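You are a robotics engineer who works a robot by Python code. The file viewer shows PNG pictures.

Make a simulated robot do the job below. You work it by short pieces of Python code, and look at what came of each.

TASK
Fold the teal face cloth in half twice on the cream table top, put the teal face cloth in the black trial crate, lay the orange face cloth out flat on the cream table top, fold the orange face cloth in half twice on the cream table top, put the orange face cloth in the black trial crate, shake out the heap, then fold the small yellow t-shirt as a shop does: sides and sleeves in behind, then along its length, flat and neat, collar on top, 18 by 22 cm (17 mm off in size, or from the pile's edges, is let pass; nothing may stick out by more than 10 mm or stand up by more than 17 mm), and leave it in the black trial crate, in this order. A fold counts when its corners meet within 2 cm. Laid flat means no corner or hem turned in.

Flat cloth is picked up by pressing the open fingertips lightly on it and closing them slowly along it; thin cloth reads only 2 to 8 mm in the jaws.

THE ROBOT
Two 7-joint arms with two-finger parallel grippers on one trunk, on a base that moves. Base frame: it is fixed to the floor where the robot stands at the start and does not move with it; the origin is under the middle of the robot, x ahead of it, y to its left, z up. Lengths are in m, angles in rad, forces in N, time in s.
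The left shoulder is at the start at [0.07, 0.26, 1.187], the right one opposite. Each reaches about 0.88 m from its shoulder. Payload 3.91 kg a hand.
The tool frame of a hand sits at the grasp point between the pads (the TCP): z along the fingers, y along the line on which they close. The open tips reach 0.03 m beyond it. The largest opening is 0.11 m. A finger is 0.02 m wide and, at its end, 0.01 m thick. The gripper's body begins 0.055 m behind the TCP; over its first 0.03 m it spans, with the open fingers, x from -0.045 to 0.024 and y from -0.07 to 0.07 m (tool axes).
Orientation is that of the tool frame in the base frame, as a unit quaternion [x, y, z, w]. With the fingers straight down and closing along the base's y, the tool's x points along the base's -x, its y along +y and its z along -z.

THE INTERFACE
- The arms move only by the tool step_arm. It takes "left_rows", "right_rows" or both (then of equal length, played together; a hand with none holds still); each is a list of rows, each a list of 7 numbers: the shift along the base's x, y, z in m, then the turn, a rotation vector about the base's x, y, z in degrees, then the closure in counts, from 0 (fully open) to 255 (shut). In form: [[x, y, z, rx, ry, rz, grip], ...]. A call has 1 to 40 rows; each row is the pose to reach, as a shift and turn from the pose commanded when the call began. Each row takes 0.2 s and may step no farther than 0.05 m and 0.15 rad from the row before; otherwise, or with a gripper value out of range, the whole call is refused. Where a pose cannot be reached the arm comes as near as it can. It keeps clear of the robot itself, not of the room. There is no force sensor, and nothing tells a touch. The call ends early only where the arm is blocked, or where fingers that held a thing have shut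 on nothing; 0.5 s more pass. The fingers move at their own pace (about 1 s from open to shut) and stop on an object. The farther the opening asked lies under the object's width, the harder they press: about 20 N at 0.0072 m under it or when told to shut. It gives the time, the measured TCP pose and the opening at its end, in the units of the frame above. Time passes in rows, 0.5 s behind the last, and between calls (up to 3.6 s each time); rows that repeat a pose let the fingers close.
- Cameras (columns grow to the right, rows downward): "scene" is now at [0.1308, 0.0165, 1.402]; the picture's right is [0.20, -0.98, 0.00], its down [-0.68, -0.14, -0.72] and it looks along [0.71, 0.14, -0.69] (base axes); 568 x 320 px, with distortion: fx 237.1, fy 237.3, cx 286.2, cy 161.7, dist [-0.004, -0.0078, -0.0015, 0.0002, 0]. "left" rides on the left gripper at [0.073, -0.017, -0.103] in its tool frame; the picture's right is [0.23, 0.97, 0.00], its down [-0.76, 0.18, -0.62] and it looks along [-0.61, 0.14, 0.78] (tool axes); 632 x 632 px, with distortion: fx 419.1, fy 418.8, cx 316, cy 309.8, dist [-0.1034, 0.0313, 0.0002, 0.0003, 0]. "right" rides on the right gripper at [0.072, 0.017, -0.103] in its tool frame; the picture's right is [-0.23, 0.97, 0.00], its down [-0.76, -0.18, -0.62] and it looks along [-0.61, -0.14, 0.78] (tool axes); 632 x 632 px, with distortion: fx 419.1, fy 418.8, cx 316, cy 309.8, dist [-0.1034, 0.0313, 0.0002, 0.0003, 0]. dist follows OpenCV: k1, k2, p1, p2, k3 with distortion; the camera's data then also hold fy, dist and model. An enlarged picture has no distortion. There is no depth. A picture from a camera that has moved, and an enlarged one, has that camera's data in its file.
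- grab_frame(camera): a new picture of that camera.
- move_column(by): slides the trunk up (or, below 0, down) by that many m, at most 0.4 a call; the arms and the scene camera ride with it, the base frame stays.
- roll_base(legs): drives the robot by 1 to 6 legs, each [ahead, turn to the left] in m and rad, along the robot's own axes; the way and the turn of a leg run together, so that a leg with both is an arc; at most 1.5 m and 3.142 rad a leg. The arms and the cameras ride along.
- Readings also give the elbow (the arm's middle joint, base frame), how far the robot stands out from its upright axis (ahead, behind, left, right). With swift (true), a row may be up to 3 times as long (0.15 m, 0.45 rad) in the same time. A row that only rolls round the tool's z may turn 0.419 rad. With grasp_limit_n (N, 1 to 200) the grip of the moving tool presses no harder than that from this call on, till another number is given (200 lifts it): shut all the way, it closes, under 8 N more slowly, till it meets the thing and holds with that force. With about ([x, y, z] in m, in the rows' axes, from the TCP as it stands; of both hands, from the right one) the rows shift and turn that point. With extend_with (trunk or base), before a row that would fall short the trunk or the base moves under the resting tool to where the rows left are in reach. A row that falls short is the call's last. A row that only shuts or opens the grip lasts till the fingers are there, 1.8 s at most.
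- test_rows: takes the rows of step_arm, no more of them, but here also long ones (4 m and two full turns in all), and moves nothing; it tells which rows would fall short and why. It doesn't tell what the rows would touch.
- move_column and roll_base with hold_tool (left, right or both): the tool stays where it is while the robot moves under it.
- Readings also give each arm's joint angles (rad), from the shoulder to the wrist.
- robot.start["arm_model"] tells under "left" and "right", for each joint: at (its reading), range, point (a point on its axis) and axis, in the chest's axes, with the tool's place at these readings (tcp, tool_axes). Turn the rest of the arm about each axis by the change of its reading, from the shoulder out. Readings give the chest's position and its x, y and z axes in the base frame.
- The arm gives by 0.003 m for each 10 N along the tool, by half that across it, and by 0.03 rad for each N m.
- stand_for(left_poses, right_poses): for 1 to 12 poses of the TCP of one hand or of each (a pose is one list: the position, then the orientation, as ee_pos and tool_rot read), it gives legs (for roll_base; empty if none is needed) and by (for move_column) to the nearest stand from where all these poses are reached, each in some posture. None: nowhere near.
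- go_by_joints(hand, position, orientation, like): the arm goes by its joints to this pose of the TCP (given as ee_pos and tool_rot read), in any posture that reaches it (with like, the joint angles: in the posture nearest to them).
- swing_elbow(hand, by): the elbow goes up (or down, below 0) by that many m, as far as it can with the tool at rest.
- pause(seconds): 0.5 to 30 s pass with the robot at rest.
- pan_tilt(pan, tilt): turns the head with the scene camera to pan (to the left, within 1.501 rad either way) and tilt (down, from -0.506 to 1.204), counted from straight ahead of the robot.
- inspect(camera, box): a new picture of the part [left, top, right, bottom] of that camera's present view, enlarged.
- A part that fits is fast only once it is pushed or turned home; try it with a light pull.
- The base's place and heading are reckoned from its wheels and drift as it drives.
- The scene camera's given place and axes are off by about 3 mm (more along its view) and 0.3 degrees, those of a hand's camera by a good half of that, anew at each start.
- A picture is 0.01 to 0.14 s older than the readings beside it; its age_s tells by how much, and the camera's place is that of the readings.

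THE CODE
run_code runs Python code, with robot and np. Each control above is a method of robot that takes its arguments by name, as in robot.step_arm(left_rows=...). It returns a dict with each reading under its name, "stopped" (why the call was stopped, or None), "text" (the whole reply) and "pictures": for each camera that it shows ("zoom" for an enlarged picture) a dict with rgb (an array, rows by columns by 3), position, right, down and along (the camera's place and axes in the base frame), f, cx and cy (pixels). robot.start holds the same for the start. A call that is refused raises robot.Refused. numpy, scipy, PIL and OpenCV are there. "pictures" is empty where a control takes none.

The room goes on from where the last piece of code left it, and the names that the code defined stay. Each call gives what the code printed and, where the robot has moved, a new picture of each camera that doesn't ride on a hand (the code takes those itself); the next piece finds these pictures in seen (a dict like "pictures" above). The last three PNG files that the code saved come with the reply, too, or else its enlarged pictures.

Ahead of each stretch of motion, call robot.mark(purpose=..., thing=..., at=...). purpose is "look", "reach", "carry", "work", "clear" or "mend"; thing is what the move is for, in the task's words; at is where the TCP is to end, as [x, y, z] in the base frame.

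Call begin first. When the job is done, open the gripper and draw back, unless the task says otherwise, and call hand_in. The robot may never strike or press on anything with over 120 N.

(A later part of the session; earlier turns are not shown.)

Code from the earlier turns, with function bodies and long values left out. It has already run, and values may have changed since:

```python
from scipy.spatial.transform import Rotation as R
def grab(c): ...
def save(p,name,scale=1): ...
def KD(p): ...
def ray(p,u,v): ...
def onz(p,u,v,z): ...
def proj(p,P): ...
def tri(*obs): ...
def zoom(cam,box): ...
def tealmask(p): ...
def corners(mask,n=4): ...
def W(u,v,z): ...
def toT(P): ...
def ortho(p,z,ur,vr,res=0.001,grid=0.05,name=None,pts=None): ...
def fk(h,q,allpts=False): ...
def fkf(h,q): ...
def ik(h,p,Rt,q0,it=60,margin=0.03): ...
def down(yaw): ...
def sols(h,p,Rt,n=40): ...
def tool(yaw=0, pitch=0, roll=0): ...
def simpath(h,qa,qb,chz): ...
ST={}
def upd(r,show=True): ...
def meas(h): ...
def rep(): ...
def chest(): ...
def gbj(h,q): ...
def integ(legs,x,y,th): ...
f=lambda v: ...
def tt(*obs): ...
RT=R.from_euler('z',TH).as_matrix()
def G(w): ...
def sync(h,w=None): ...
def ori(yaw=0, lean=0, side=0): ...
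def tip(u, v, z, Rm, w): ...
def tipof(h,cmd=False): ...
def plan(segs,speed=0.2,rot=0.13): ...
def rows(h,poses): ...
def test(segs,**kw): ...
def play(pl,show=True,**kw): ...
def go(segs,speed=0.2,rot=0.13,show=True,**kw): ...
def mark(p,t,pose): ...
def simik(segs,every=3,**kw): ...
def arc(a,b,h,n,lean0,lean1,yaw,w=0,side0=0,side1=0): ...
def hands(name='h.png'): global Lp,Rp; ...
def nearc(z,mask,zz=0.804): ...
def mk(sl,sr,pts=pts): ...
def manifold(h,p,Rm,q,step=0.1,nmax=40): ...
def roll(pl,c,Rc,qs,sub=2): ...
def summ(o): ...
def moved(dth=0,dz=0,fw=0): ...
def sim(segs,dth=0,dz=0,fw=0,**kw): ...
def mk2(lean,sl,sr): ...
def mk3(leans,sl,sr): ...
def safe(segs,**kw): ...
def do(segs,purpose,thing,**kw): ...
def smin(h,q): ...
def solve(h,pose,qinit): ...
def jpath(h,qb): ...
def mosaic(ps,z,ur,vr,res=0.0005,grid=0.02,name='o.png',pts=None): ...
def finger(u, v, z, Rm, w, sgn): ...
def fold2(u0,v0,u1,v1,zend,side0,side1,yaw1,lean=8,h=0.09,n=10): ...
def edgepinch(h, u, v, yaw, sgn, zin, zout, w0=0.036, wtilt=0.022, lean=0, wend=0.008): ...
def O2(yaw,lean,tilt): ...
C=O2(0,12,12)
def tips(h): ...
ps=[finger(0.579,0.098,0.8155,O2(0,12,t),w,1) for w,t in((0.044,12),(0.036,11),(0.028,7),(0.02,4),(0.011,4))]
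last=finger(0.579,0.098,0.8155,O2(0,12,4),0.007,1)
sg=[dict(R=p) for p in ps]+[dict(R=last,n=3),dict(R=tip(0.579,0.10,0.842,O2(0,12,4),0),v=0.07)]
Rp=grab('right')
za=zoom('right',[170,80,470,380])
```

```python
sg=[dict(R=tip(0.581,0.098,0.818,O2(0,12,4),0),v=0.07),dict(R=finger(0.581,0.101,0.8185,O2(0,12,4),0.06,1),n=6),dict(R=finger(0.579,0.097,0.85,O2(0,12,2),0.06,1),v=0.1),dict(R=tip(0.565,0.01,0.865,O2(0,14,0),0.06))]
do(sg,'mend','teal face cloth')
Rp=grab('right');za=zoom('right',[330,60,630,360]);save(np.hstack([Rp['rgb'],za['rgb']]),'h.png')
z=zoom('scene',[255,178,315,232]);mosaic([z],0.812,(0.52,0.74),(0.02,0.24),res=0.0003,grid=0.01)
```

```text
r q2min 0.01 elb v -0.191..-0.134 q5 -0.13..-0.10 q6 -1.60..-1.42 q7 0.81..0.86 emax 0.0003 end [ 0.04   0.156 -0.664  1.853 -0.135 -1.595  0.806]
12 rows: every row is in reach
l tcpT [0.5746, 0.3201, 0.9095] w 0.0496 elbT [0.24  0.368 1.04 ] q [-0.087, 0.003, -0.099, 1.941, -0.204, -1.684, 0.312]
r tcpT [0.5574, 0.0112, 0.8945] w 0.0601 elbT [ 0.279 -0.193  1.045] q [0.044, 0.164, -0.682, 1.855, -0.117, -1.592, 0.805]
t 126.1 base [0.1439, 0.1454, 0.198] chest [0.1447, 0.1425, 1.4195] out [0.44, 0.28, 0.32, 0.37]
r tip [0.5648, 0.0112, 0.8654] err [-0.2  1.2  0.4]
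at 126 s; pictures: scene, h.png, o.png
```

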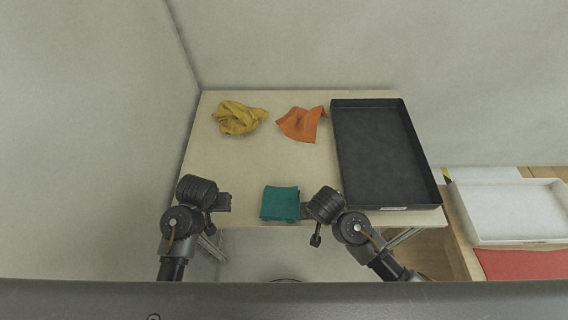

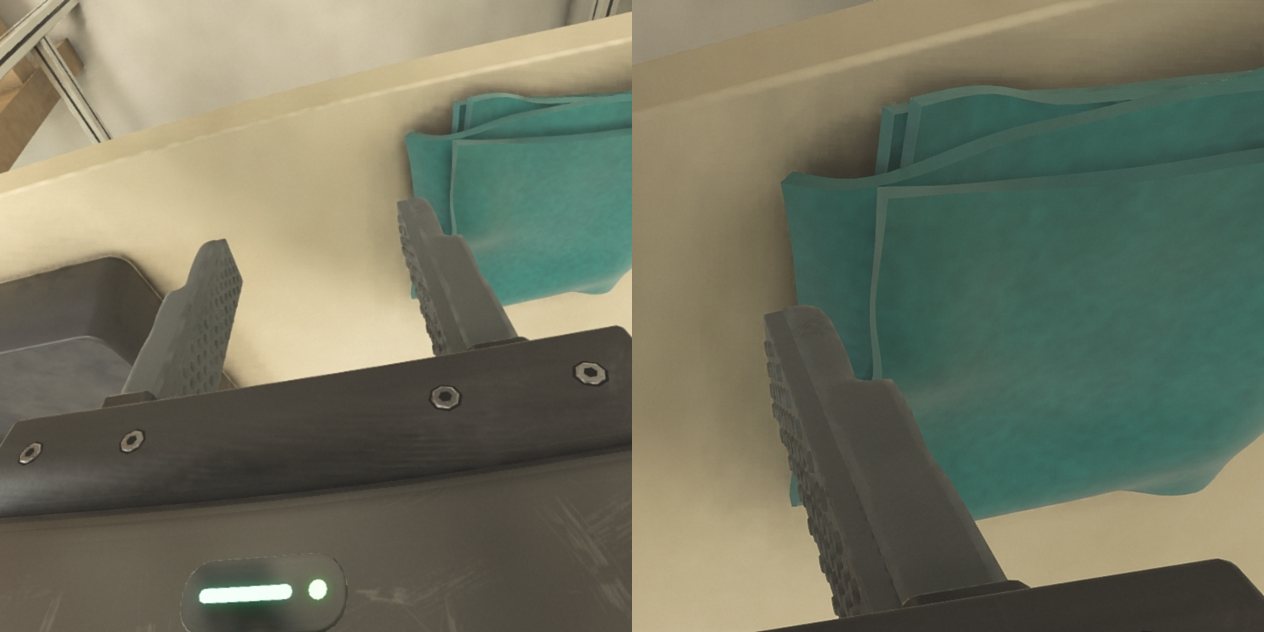

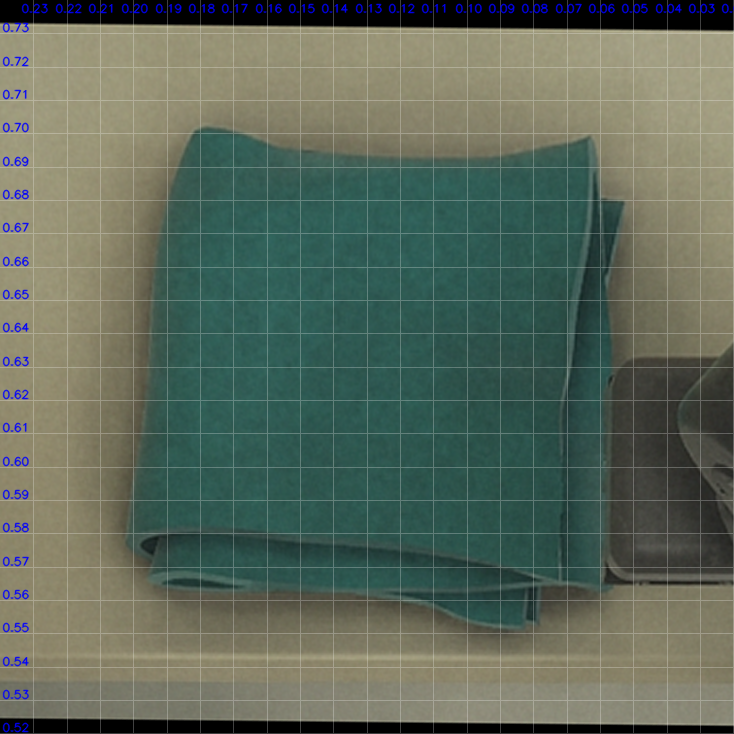

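```python
C=O2(0,12,12)
sg=[dict(R=finger(0.581,0.083,0.845,C,0.042,1)),dict(R=finger(0.581,0.083,0.8158,C,0.042,1),v=0.07)]
do(sg,'mend','teal face cloth');tips('right')
Rp=grab('right');za=zoom('right',[170,80,470,380]);im1=za['rgb']
for nm,uv,zz in():pass
save(np.hstack([Rp['rgb'],za['rgb']]),'h.png')
```

```text
r q2min -0.09 elb v -0.151..-0.106 q5 -0.21..-0.15 q6 -1.50..-1.33 q7 0.54..0.66 emax 0.0002 end [-0.029 -0.068 -0.388  1.603 -0.197 -1.329  0.544]
5 rows: every row is in reach
l tcpT [0.5744, 0.3201, 0.9096] w 0.0496 elbT [0.24  0.368 1.04 ] q [-0.087, 0.003, -0.098, 1.941, -0.204, -1.684, 0.312]
r tcpT [0.5757, 0.0564, 0.8408] w 0.0422 elbT [ 0.257 -0.115  1.042] q [-0.026, -0.063, -0.396, 1.604, -0.201, -1.326, 0.56]
t 127.6 base [0.1439, 0.1454, 0.198] chest [0.1444, 0.1421, 1.4196] out [0.44, 0.28, 0.32, 0.32]
r tip [0.5819, 0.0626, 0.8121] err [0.  0.2 0.6]
+y finger [0.581, 0.0833, 0.8164] -y finger [0.5828, 0.042, 0.8078]
at 128 s; pictures: scene, h.png
```

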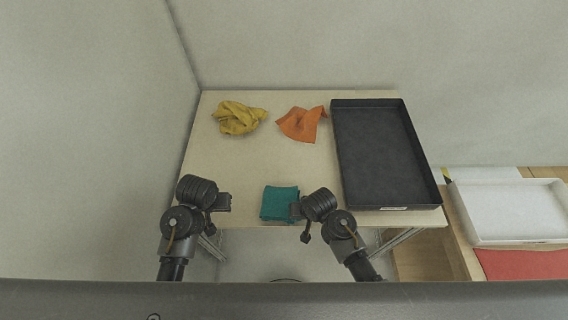

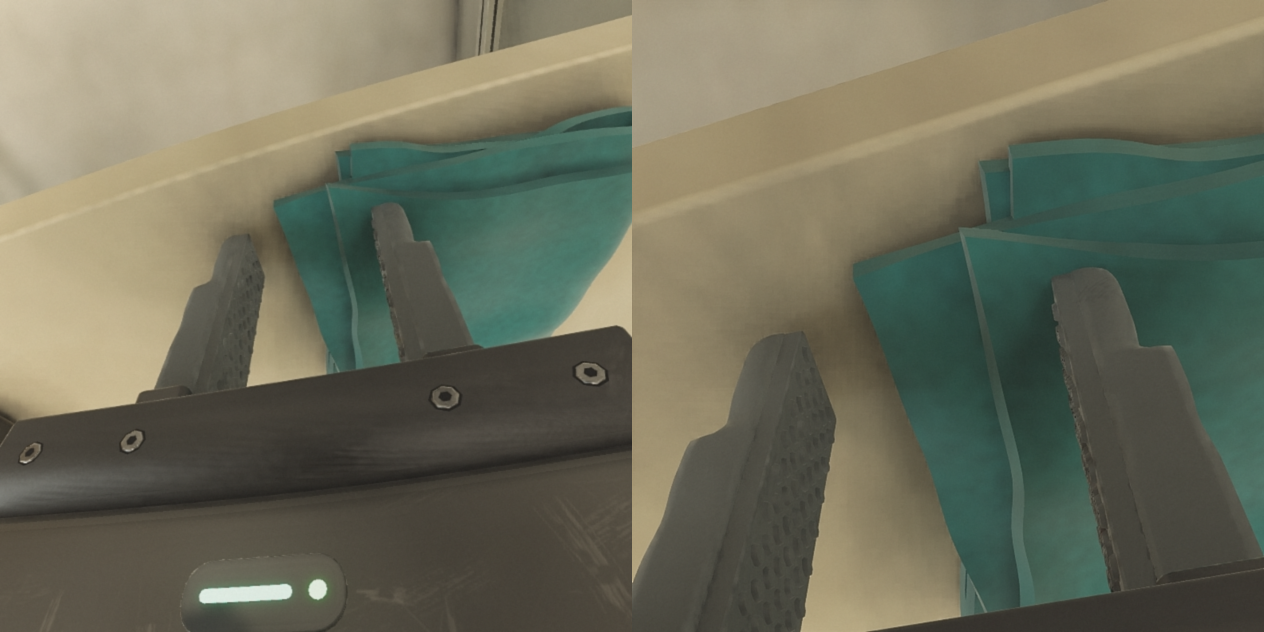

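```python
ps=[finger(0.581,0.083,0.8160,O2(0,14,t),w,1) for w,t in((0.042,17),(0.035,21),(0.028,22),(0.021,16),(0.013,10))]
last=finger(0.581,0.083,0.8165,O2(0,14,6),0.006,1);last[2]=0
sg=[dict(R=p) for p in ps]+[dict(R=last,n=3),dict(R=tip(0.579,0.088,0.845,O2(0,12,4),0),v=0.07)]
do(sg,'mend','teal face cloth')
Rp=grab('right');za=zoom('right',[170,80,470,380]);save(np.hstack([Rp['rgb'],za['rgb']]),'h.png')
```

```text
r q2min -0.22 elb v -0.140..-0.067 q5 -0.50..0.09 q6 -1.51..-1.23 q7 0.45..0.66 emax 0.0003 end [ 0.111  0.014 -0.764  1.642  0.094 -1.512  0.658]
11 rows: every row is in reach
l tcpT [0.5747, 0.3204, 0.9094] w 0.0496 elbT [0.241 0.368 1.039] q [-0.086, 0.003, -0.098, 1.944, -0.204, -1.686, 0.312]
r tcpT [0.5726, 0.0871, 0.8748] w 0.0065 elbT [ 0.306 -0.137  1.046] q [0.119, 0.019, -0.744, 1.646, -0.063, -1.518, 0.796]
t 130.6 base [0.1439, 0.1454, 0.198] chest [0.1447, 0.1428, 1.4189] out [0.44, 0.28, 0.32, 0.33]
r tip [0.5789, 0.0892, 0.8455] err [-0.1  1.2  0.5]
at 131 s; pictures: scene, h.png
```

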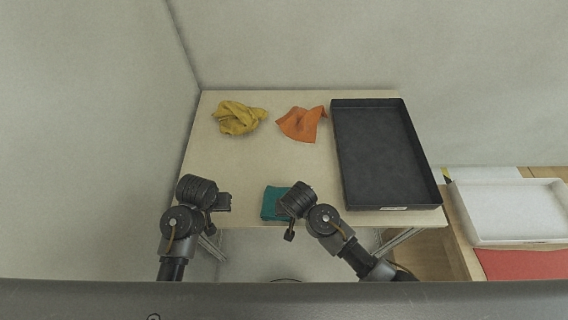

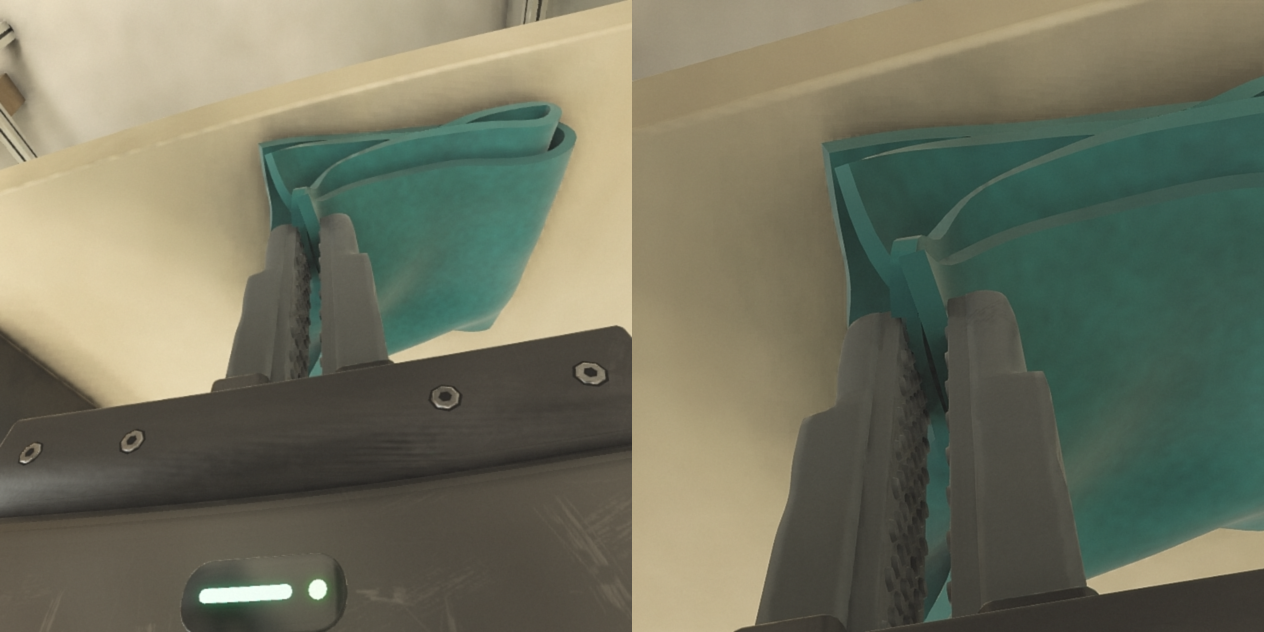

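```python
za=zoom('right',[240,120,380,260]);save(za,'za.png',1.4)
```

```text
at 131 s; pictures: za.png
```

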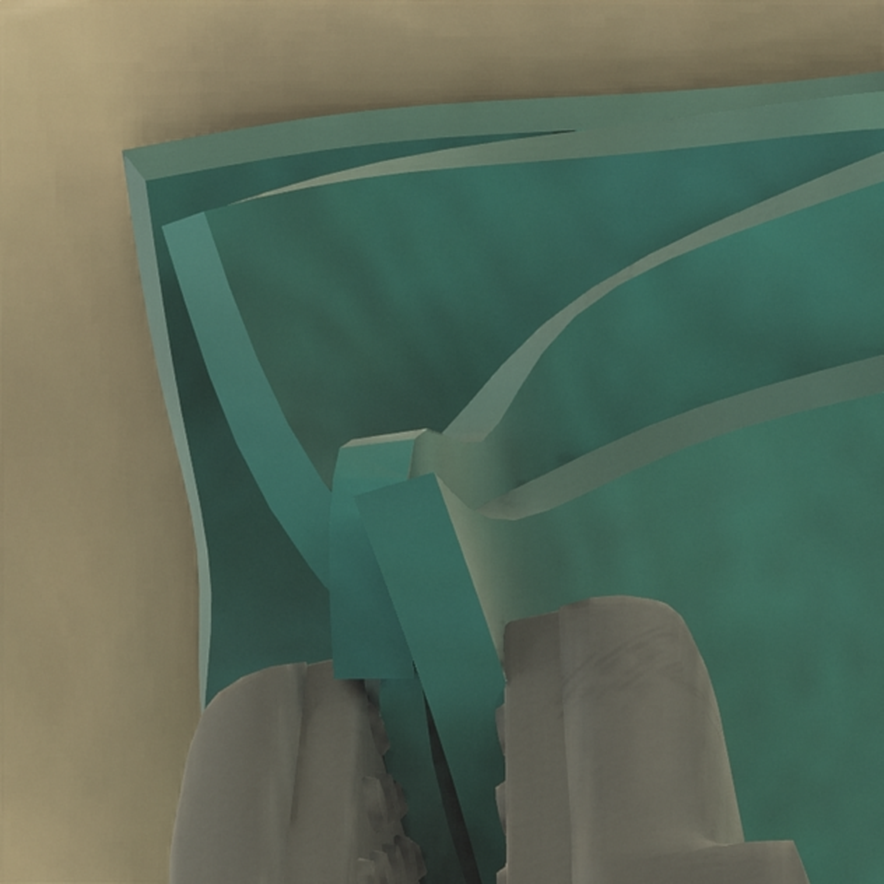

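```python
sg=[dict(R=tip(0.575,0.105,0.865,O2(0,12,2),0),v=0.1)]
do(sg,'mend','teal face cloth')
Rp=grab('right');za=zoom('right',[170,80,470,380]);save(np.hstack([Rp['rgb'],za['rgb']]),'h.png')
```

```text
r q2min 0.01 elb v -0.135..-0.132 q5 -0.05..-0.04 q6 -1.60..-1.56 q7 0.82..0.85 emax 0.0000 end [ 0.165  0.01  -0.827  1.668 -0.036 -1.604  0.854]
2 rows: every row is in reach
l tcpT [0.5746, 0.3202, 0.9095] w 0.0496 elbT [0.241 0.368 1.039] q [-0.086, 0.003, -0.098, 1.944, -0.204, -1.686, 0.312]
r tcpT [0.5682, 0.105, 0.8943] w 0.0065 elbT [ 0.323 -0.133  1.049] q [0.171, 0.012, -0.841, 1.667, -0.031, -1.606, 0.862]
t 131.7 base [0.1439, 0.1454, 0.198] chest [0.1446, 0.1426, 1.4189] out [0.44, 0.28, 0.32, 0.33]
r tip [0.5745, 0.1059, 0.865] err [-0.5  0.9 -0. ]
at 132 s; pictures: scene, h.png
```

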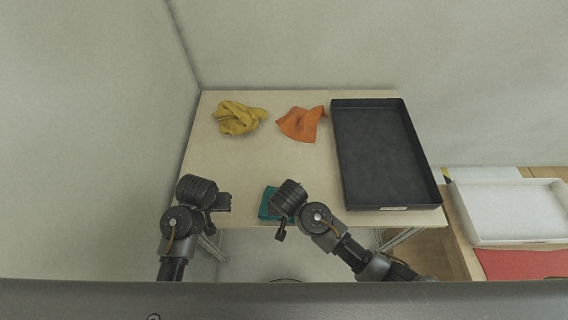

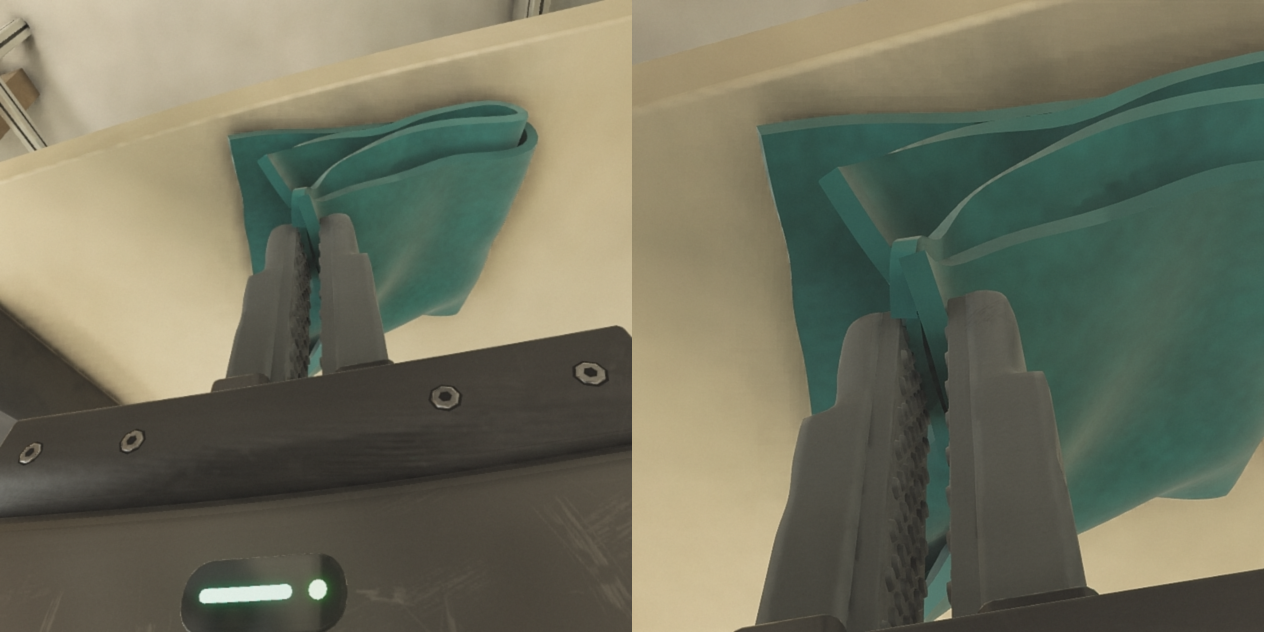

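```python
C=O2(0,12,2)
sg=[dict(R=tip(0.579,0.090,0.838,C,0),v=0.1),dict(R=tip(0.579,0.085,0.823,C,0),v=0.08),dict(R=tip(0.579,0.078,0.823,C,0.022),n=3),dict(R=tip(0.579,0.078,0.823,C,0.022),n=2)]
do(sg,'mend','teal face cloth')
Rp=grab('right');za=zoom('right',[170,80,470,380]);save(np.hstack([Rp['rgb'],za['rgb']]),'h.png')
```

```text
r q2min 0.02 elb v -0.146..-0.136 q5 -0.05..-0.04 q6 -1.56..-1.47 q7 0.82..0.84 emax 0.0000 end [ 0.133  0.045 -0.777  1.582 -0.05  -1.47   0.819]
8 rows: every row is in reach
l tcpT [0.5746, 0.3202, 0.9095] w 0.0496 elbT [0.241 0.368 1.039] q [-0.086, 0.003, -0.098, 1.944, -0.204, -1.686, 0.312]
r tcpT [0.5724, 0.078, 0.8521] w 0.0217 elbT [ 0.311 -0.146  1.046] q [0.136, 0.045, -0.785, 1.58, -0.045, -1.471, 0.822]
t 133.5 base [0.1439, 0.1454, 0.198] chest [0.1446, 0.1425, 1.4189] out [0.44, 0.28, 0.32, 0.33]
r tip [0.5786, 0.079, 0.8228] err [-0.4  1.  -0.2]
at 134 s; pictures: scene, h.png
```

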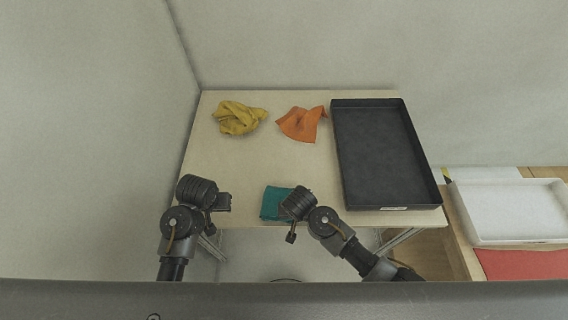

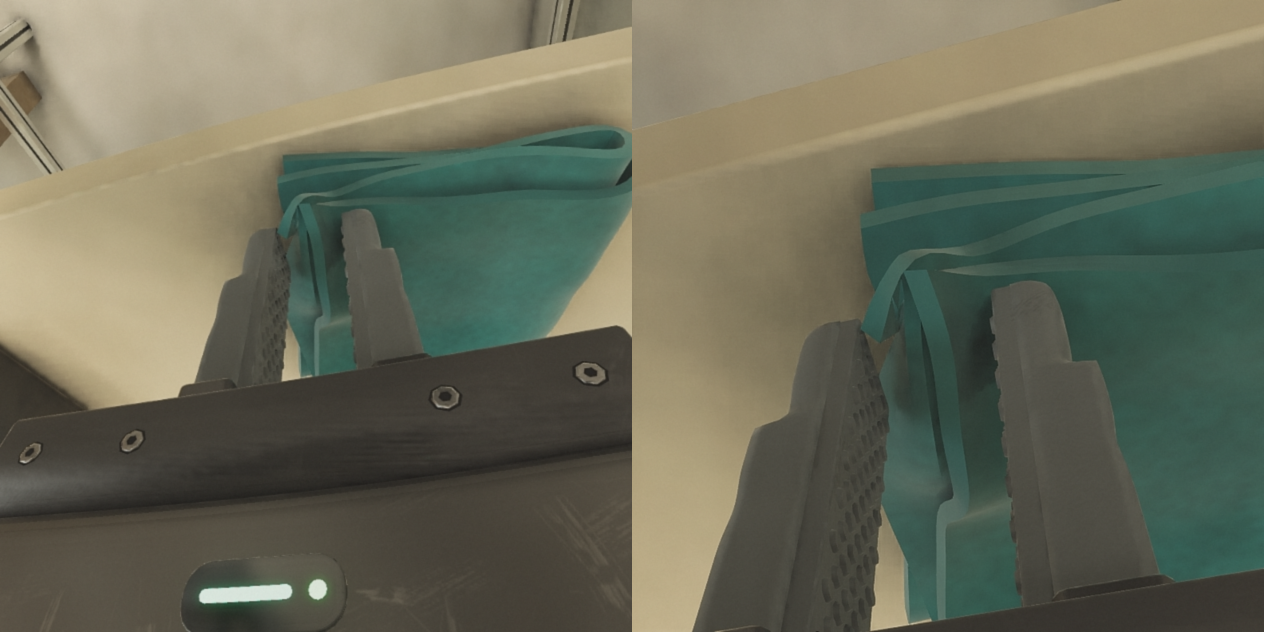

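```python
sg=[dict(R=tip(0.579,0.084,0.822,C,0),n=3),dict(R=tip(0.579,0.084,0.822,C,0),n=2),dict(R=tip(0.576,0.10,0.855,C,0),v=0.08),dict(R=tip(0.574,0.118,0.872,C,0),v=0.08)]
do(sg,'mend','teal face cloth')
Rp=grab('right');za=zoom('right',[170,80,470,380]);save(np.hstack([Rp['rgb'],za['rgb']]),'h.png')
```

```text
r q2min -0.01 elb v -0.145..-0.124 q5 -0.05..-0.02 q6 -1.62..-1.47 q7 0.82..0.87 emax 0.0002 end [ 0.183 -0.009 -0.856  1.662 -0.023 -1.624  0.87 ]
10 rows: every row is in reach
l tcpT [0.5746, 0.3204, 0.9094] w 0.0496 elbT [0.241 0.368 1.039] q [-0.086, 0.003, -0.098, 1.944, -0.204, -1.686, 0.312]
r tcpT [0.5672, 0.1189, 0.9019] w 0.0068 elbT [ 0.329 -0.124  1.051] q [0.188, -0.01, -0.869, 1.66, -0.014, -1.628, 0.873]
t 135.9 base [0.1439, 0.1454, 0.198] chest [0.1446, 0.1429, 1.4189] out [0.44, 0.28, 0.32, 0.33]
r tip [0.5734, 0.1198, 0.8726] err [-0.6  1.8  0.6]
at 136 s; pictures: scene, h.png
```

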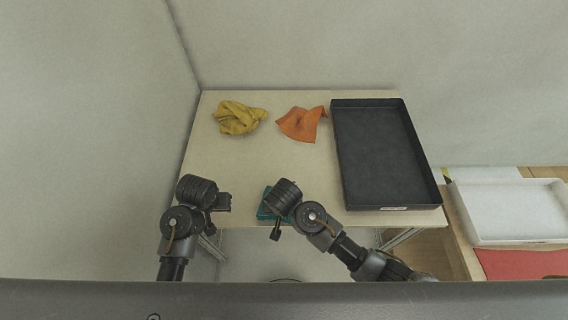

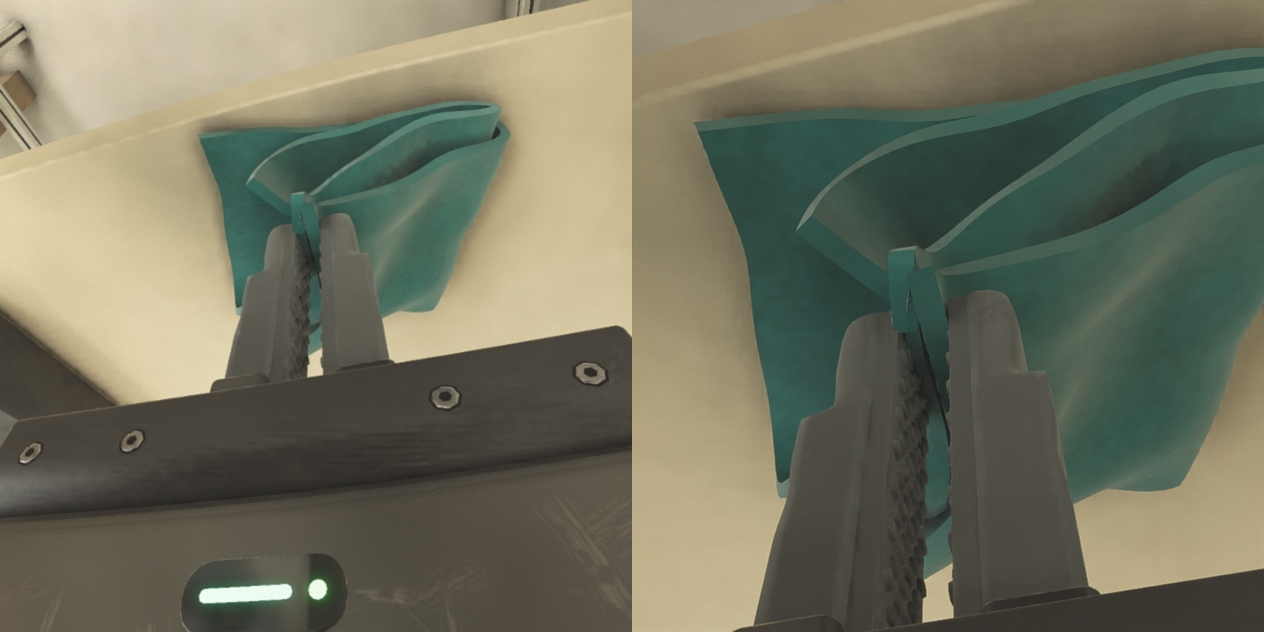

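```python
a=toT(onz(Rp,200,136,0.803));print(a)
u1=a[0]+0.02;v1=a[1]+0.015
sg=[dict(R=tip(u1,v1+0.01,0.85,C,0),v=0.1),dict(R=tip(u1,v1,0.820,C,0),v=0.08),dict(R=tip(u1,v1-0.024,0.820,C,0.055),n=6),dict(R=tip(u1,v1-0.028,0.85,C,0.055),v=0.1)]
do(sg,'mend','teal face cloth')
Rp=grab('right');za=zoom('right',[220,60,520,360]);save(np.hstack([Rp['rgb'],za['rgb']]),'h.png')
```

```text
[0.556 0.074 0.803]
   r q2min 0.01 elb v -0.154..-0.130 q5 -0.07..-0.02 q6 -1.59..-1.46 q7 0.78..0.85 emax 0.0003 end [ 0.1    0.06  -0.717  1.704 -0.067 -1.558  0.777]
12 rows: every row is in reach
l tcpT [0.5745, 0.3203, 0.9095] w 0.0496 elbT [0.241 0.368 1.039] q [-0.086, 0.003, -0.098, 1.943, -0.204, -1.686, 0.312]
r tcpT [0.5699, 0.061, 0.8796] w 0.0542 elbT [ 0.299 -0.153  1.044] q [0.099, 0.061, -0.723, 1.707, -0.058, -1.553, 0.773]
t 138.8 base [0.1439, 0.1454, 0.198] chest [0.1445, 0.1426, 1.4189] out [0.44, 0.28, 0.32, 0.33]
r tip [0.5762, 0.0621, 0.8503] err [-0.2  1.   0.3]
at 139 s; pictures: scene, h.png
```

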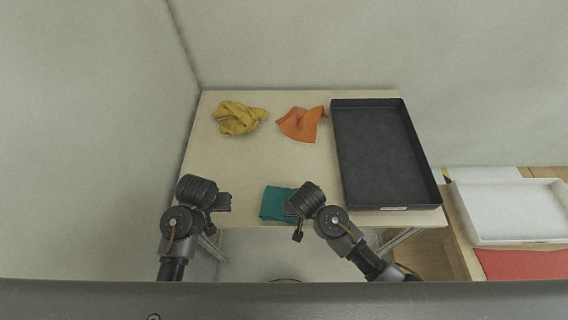

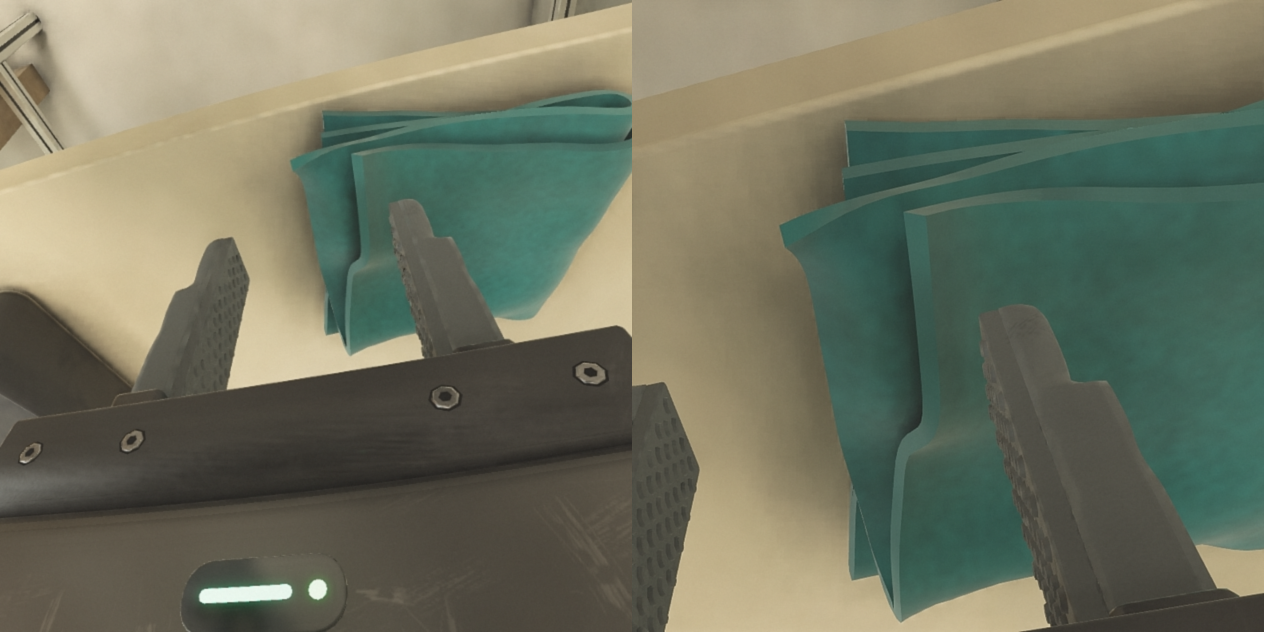

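```python
Za=za
do([dict(R=tip(0.55,0.005,0.855,O2(0,20,0),0.055))],'clear','teal face cloth')
Rp=grab('right');za=zoom('right',[370,70,570,270]);z=zoom('scene',[275,205,311,229])
save(za,'za.png');save(z,'z.png',1.5)
```

```text
r q2min 0.19 elb v -0.252..-0.199 q5 -0.03..0.02 q6 -1.52..-1.49 q7 0.85..0.98 emax 0.0002 end [ 0.122  0.337 -0.971  1.893  0.024 -1.487  0.977]
2 rows: every row is in reach
l tcpT [0.5748, 0.3203, 0.9093] w 0.0496 elbT [0.241 0.368 1.039] q [-0.086, 0.003, -0.098, 1.944, -0.204, -1.686, 0.312]
r tcpT [0.5397, 0.0063, 0.8834] w 0.0542 elbT [ 0.3   -0.252  1.059] q [0.127, 0.339, -0.983, 1.894, 0.033, -1.487, 0.981]
t 139.7 base [0.1439, 0.1454, 0.198] chest [0.1449, 0.1429, 1.4189] out [0.44, 0.28, 0.32, 0.44]
r tip [0.55, 0.0063, 0.8552] err [-0.   1.3  0.2]
at 140 s; pictures: scene, za.png, z.png
```

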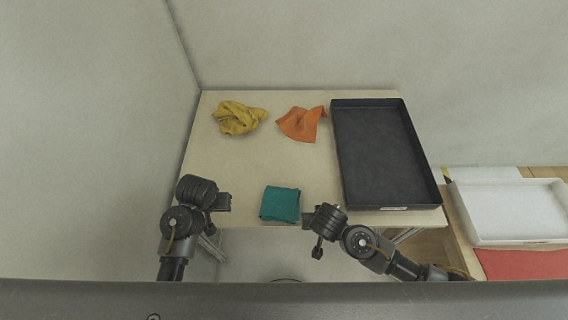

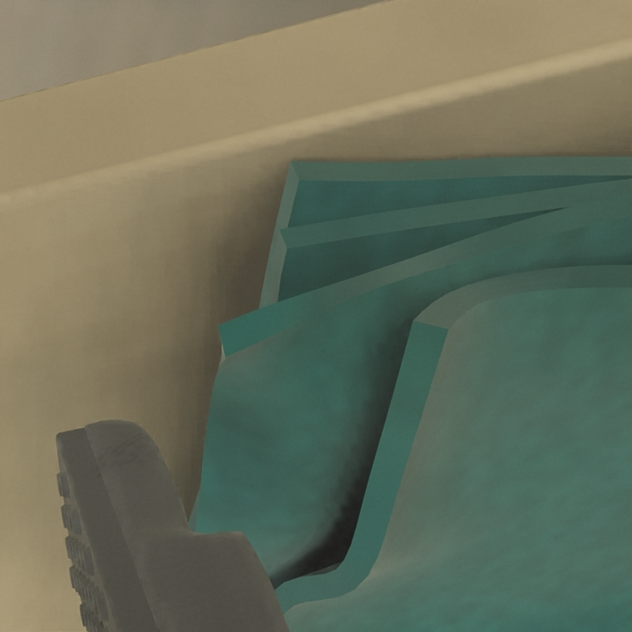

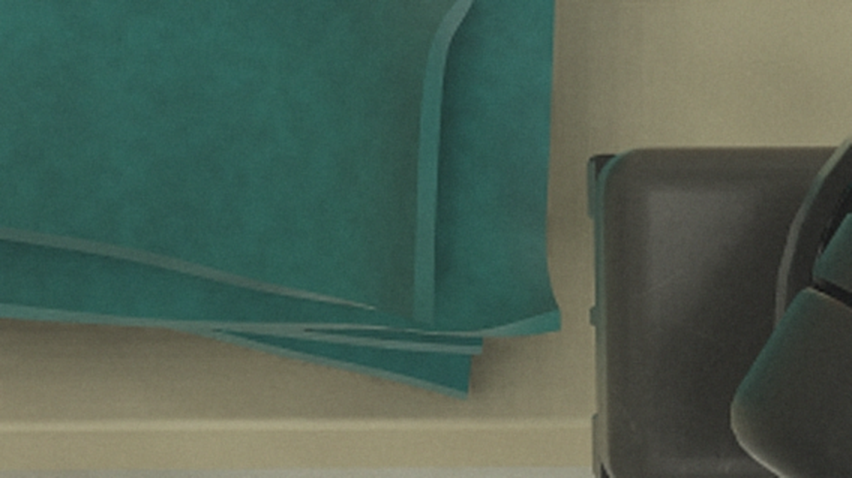

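```python
def pairs(P):
    ks=list(P)
    for i in range(len(ks)):
        for j in range(i+1,len(ks)):
            d=P[ks[i]]-P[ks[j]];print(ks[i],ks[j],'xy %.1f  3d %.1f mm'%(1000*np.hypot(*d[:2]),1000*np.linalg.norm(d)))
P={}
for nm,a,b in (('L1',(468,392),(295,170)),('L2',(481,349),(284,238)),('L3',(559,321),(222,342)),('L4',(424,320),(430,324))):
    P[nm],e=tt((z,a[0]/1.5,a[1]/1.5),(za,*b));print(nm,P[nm].tolist(),e)
pairs(P)
```

```text
L1 [0.5512, 0.075, 0.804] [0.001 0.001]
L2 [0.5569, 0.0726, 0.8101] [0.001 0.001]
L3 [0.5554, 0.0597, 0.829] [0.001 0.001]
L4 [0.5535, 0.0832, 0.8359] [0.001 0.001]
L1 L2 xy 6.2  3d 8.7 mm
L1 L3 xy 15.9  3d 29.6 mm
L1 L4 xy 8.5  3d 33.0 mm
L2 L3 xy 13.0  3d 22.9 mm
L2 L4 xy 11.1  3d 28.1 mm
L3 L4 xy 23.6  3d 24.6 mm
at 140 s; pictures: none, as the robot has not moved
```

```python
C=O2(0,12,4)
sg=[dict(R=tip(0.561,0.075,0.86,C,0.06)),dict(R=tip(0.561,0.075,0.8175,C,0.06),v=0.1),dict(R=tip(0.561,0.079,0.8175,C,0),n=6),dict(R=tip(0.561,0.079,0.8175,C,0),n=2),dict(R=tip(0.561,0.088,0.848,C,0),v=0.08)]
do(sg,'mend','teal face cloth')
Rp=grab('right');za=zoom('right',[170,80,470,380]);save(np.hstack([Rp['rgb'],za['rgb']]),'h.png')
```

```text
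r q2min 0.05 elb v -0.199..-0.146 q5 -0.05..-0.02 q6 -1.57..-1.44 q7 0.77..0.86 emax 0.0000 end [ 0.092  0.046 -0.78   1.7   -0.034 -1.534  0.804]
15 rows: every row is in reach
l tcpT [0.5746, 0.3204, 0.9094] w 0.0496 elbT [0.241 0.368 1.039] q [-0.086, 0.003, -0.098, 1.943, -0.204, -1.686, 0.312]
r tcpT [0.555, 0.0875, 0.8773] w 0.0068 elbT [ 0.295 -0.145  1.044] q [0.093, 0.044, -0.784, 1.696, -0.019, -1.532, 0.794]
t 153.7 base [0.1439, 0.1454, 0.198] chest [0.1446, 0.1428, 1.4189] out [0.44, 0.28, 0.32, 0.33]
r tip [0.5613, 0.0897, 0.848] err [0.3 1.7 0. ]
at 154 s; pictures: scene, h.png
```

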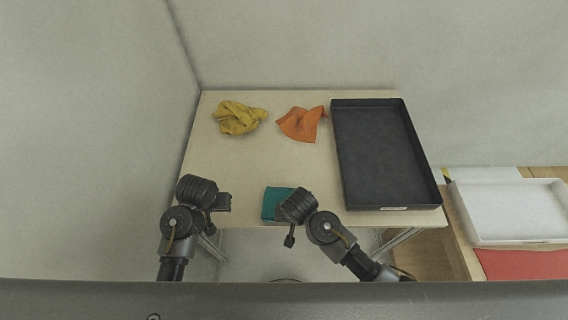

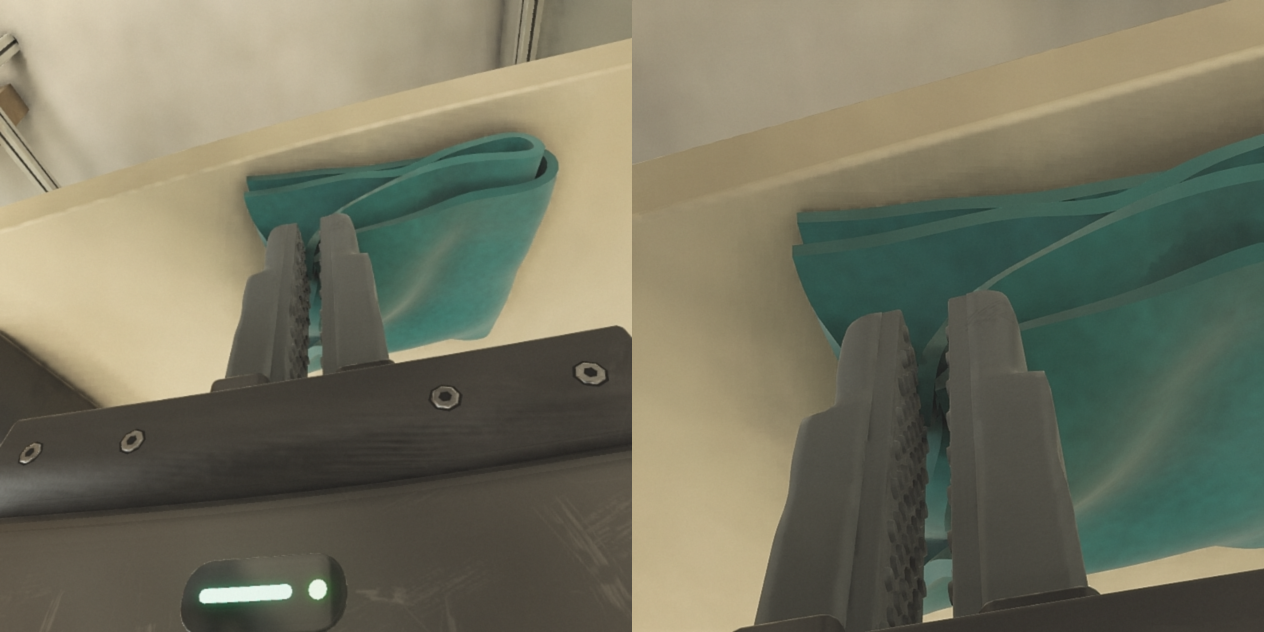

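```python
a=toT(onz(Rp,247,180,0.804));b=toT(onz(Rp,245,195,0.810));print(a,b)
du=(a[0]+b[0])/2-0.5555;dv=(a[1]+b[1])/2-0.0725;print(du,dv)
u1=0.560+du;v1=0.079+0.012+dv
sg=[dict(R=tip(u1,v1+0.025,0.872,C,0),v=0.1),dict(R=tip(u1,v1+0.008,0.845,C,0),v=0.1),dict(R=tip(u1,v1,0.818,C,0),v=0.07),dict(R=tip(u1,v1-0.02,0.819,C,0.05),n=6),dict(R=tip(u1,v1-0.022,0.85,C,0.05),v=0.1)]
do(sg,'mend','teal face cloth')
Rp=grab('right');Za=zoom('right',[220,60,520,360]);save(np.hstack([Rp['rgb'],Za['rgb']]),'h.png')
```

```text
[0.557 0.065 0.804] [0.56  0.063 0.81 ]
0.0028314749784343896 -0.00823737926093289
   r q2min 0.02 elb v -0.157..-0.134 q5 -0.06..-0.01 q6 -1.61..-1.44 q7 0.74..0.82 emax 0.0003 end [ 0.049  0.064 -0.691  1.749 -0.058 -1.539  0.74 ]
15 rows: every row is in reach
l tcpT [0.5745, 0.3203, 0.9095] w 0.0496 elbT [0.241 0.368 1.039] q [-0.086, 0.003, -0.098, 1.943, -0.204, -1.686, 0.312]
r tcpT [0.5558, 0.06, 0.8796] w 0.0499 elbT [ 0.28  -0.156  1.042] q [0.049, 0.066, -0.702, 1.752, -0.044, -1.536, 0.738]
t 157.2 base [0.1439, 0.1454, 0.198] chest [0.1445, 0.1426, 1.4189] out [0.44, 0.28, 0.32, 0.34]
r tip [0.5621, 0.0622, 0.8504] err [-0.7  1.4  0.4]
at 157 s; pictures: scene, h.png
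```

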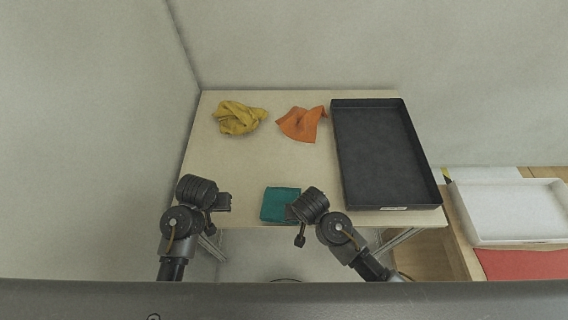

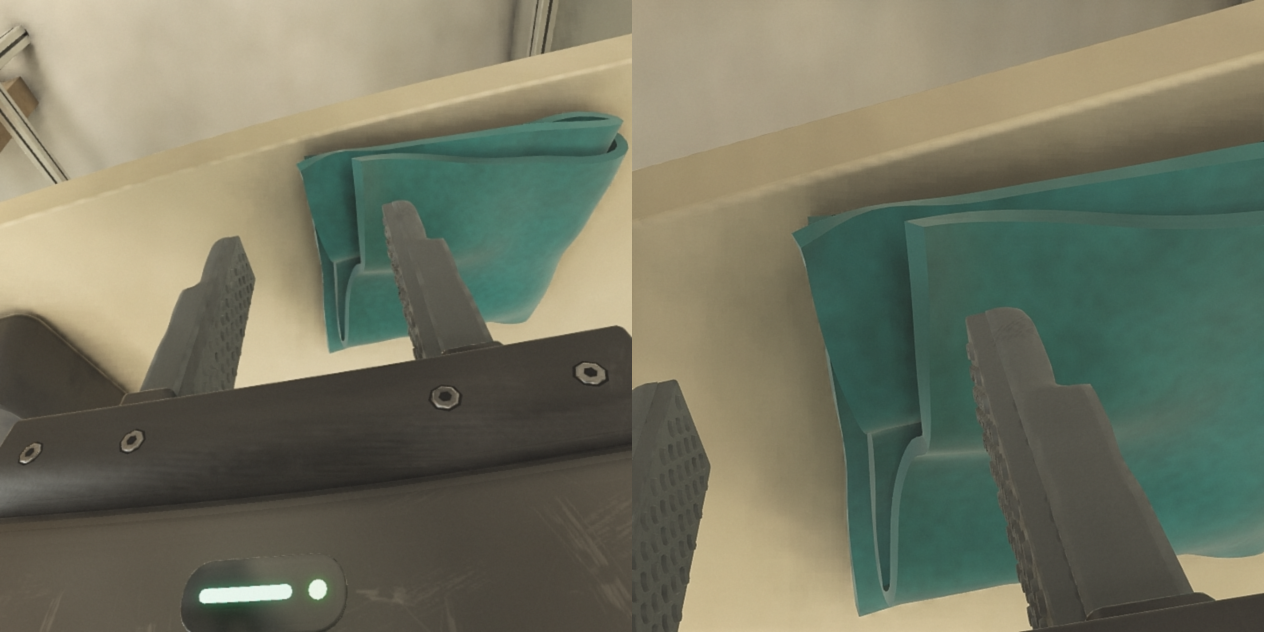

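```python
C=O2(0,10,0)
sg=[dict(R=finger(0.572,0.112,0.845,C,0.07,1),v=0.12),dict(R=finger(0.572,0.110,0.8185,C,0.07,1),v=0.1),dict(R=finger(0.572,0.085,0.8175,C,0.07,1),v=0.05),dict(R=finger(0.572,0.070,0.817,C,0.07,1),v=0.05),dict(R=finger(0.572,0.070,0.8145,C,0.07,1),n=3),dict(R=finger(0.572,0.066,0.85,C,0.07,1),v=0.1)]
do(sg,'mend','teal face cloth')
Rp=grab('right');Za=zoom('right',[280,60,580,360]);save(np.hstack([Rp['rgb'],Za['rgb']]),'h.png')
```

```text
r q2min 0.03 elb v -0.162..-0.141 q5 -0.07..-0.02 q6 -1.61..-1.50 q7 0.71..0.80 emax 0.0002 end [ 0.071  0.074 -0.651  1.737 -0.067 -1.609  0.713]
13 rows: every row is in reach
l tcpT [0.5745, 0.3203, 0.9095] w 0.0496 elbT [0.241 0.368 1.039] q [-0.086, 0.003, -0.098, 1.943, -0.204, -1.686, 0.312]
r tcpT [0.5661, 0.0316, 0.8798] w 0.0701 elbT [ 0.29  -0.161  1.043] q [0.072, 0.077, -0.658, 1.74, -0.056, -1.609, 0.709]
t 160.2 base [0.1439, 0.1454, 0.198] chest [0.1444, 0.1425, 1.4189] out [0.44, 0.28, 0.32, 0.34]
r tip [0.5714, 0.0316, 0.8503] err [-0.6  0.6  0.3]
at 160 s; pictures: scene, h.png
```

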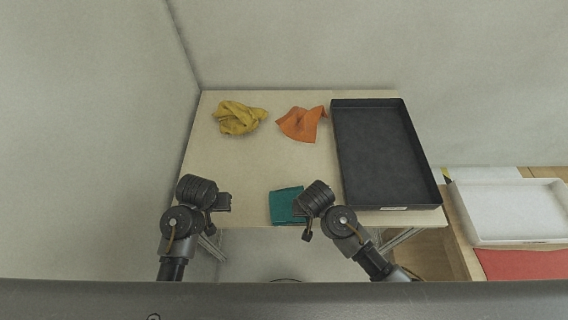

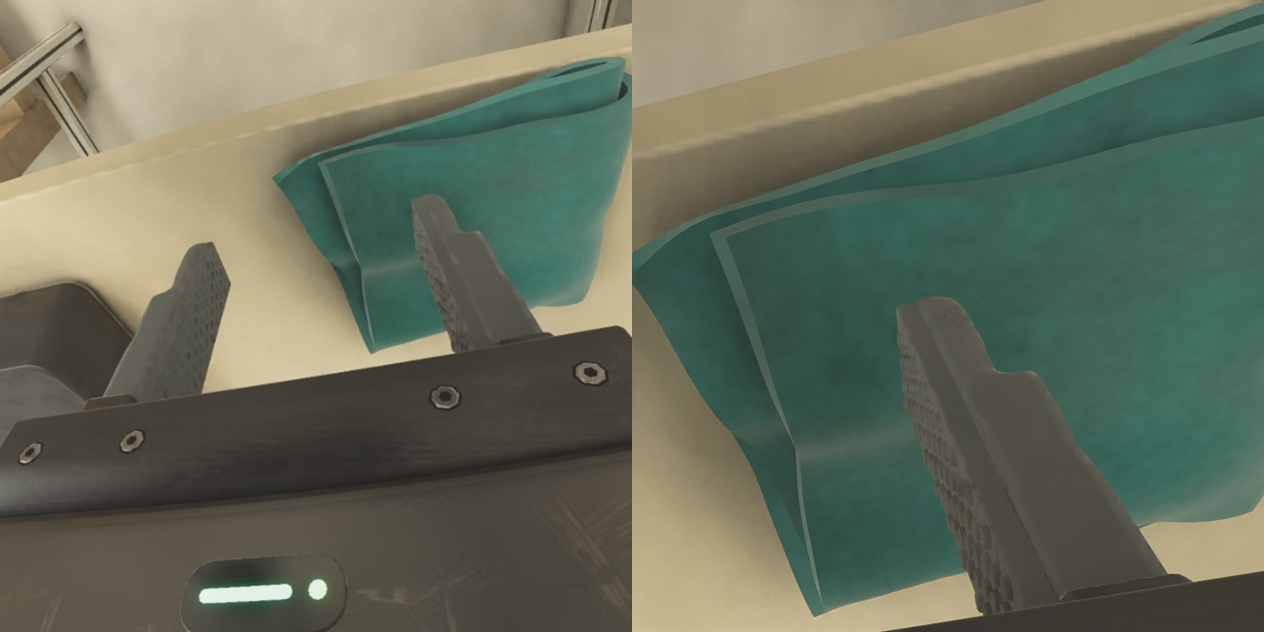

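```python
A=ori(90,48,0);print(toT(A[:,1]),toT(A[:,0]))
sg=[dict(R=finger(0.535,0.05,0.855,A,0.07,-1))]
simik(sg,every=2);do(sg,'reach','teal face cloth')
Rp=grab('right');save(Rp,'h.png');z=zoom('scene',[262,180,322,232]);save(z,'z.png',1.5)
```

```text
[-0.669  0.    -0.743] [-0. -1. -0.]
r 1 q [ 0.113  0.135 -0.777  1.744 -0.078 -1.6    0.739] elb [ 0.134 -0.29  -0.373] elbT v -0.180 e 0.0001
r 3 q [ 0.229  0.236 -1.05   1.754 -0.119 -1.589  0.819] elb [ 0.17  -0.323 -0.361] elbT v -0.214 e 0.0001
r 5 q [ 0.381  0.291 -1.346  1.758 -0.161 -1.589  0.907] elb [ 0.214 -0.34  -0.342] elbT v -0.231 e 0.0001
r 7 q [ 0.54   0.288 -1.642  1.755 -0.207 -1.6    0.992] elb [ 0.259 -0.338 -0.32 ] elbT v -0.230 e 0.0001
r 9 q [ 0.677  0.234 -1.913  1.745 -0.258 -1.622  1.064] elb [ 0.296 -0.32  -0.299] elbT v -0.212 e 0.0000
r 11 q [ 0.775  0.149 -2.147  1.73  -0.315 -1.649  1.115] elb [ 0.322 -0.291 -0.282] elbT v -0.183 e 0.0000
r 13 q [ 0.838  0.05  -2.348  1.711 -0.376 -1.679  1.144] elb [ 0.337 -0.257 -0.27 ] elbT v -0.150 e 0.0000
   r q2min 0.05 elb v -0.233..-0.150 q5 -0.38..-0.08 q6 -1.68..-1.59 q7 0.74..1.14 emax 0.0001 end [ 0.838  0.05  -2.348  1.711 -0.375 -1.679  1.144]
13 rows: every row is in reach
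l tcpT [0.5746, 0.3203, 0.9094] w 0.0496 elbT [0.241 0.368 1.039] q [-0.086, 0.003, -0.098, 1.944, -0.204, -1.686, 0.312]
r tcpT [0.4888, 0.051, 0.849] w 0.0701 elbT [ 0.506 -0.148  1.15 ] q [0.841, 0.044, -2.361, 1.712, -0.358, -1.679, 1.141]
t 163.3 base [0.1439, 0.1454, 0.198] chest [0.1446, 0.1427, 1.4189] out [0.44, 0.28, 0.32, 0.33]
r tip [0.5111, 0.0511, 0.829] err [-0.4  1.1 -0. ]
at 163 s; pictures: scene, h.png, z.png
```

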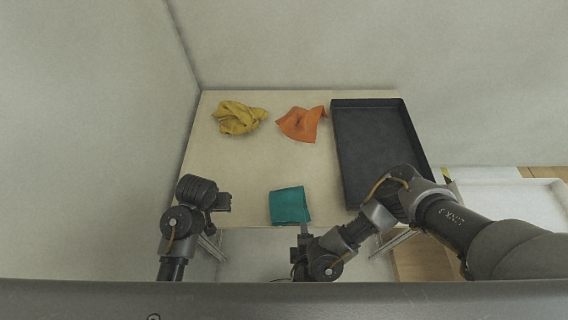

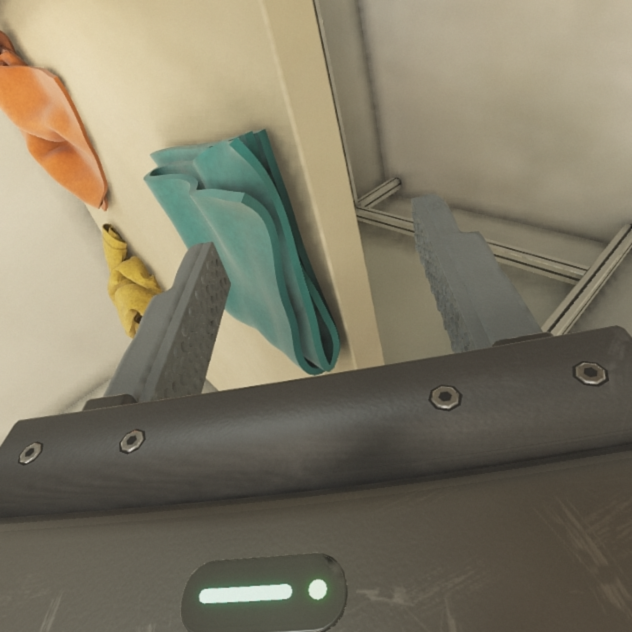

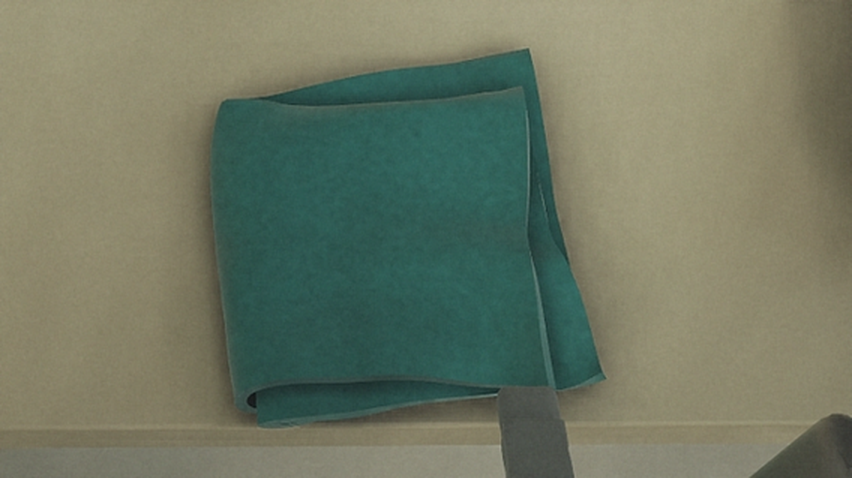

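```python
za=zoom('right',[190,105,310,225]);z=zoom('scene',[290,208,326,232]);save(za,'za.png');save(z,'z.png',1.5)
```

```text
at 163 s; pictures: za.png, z.png
```

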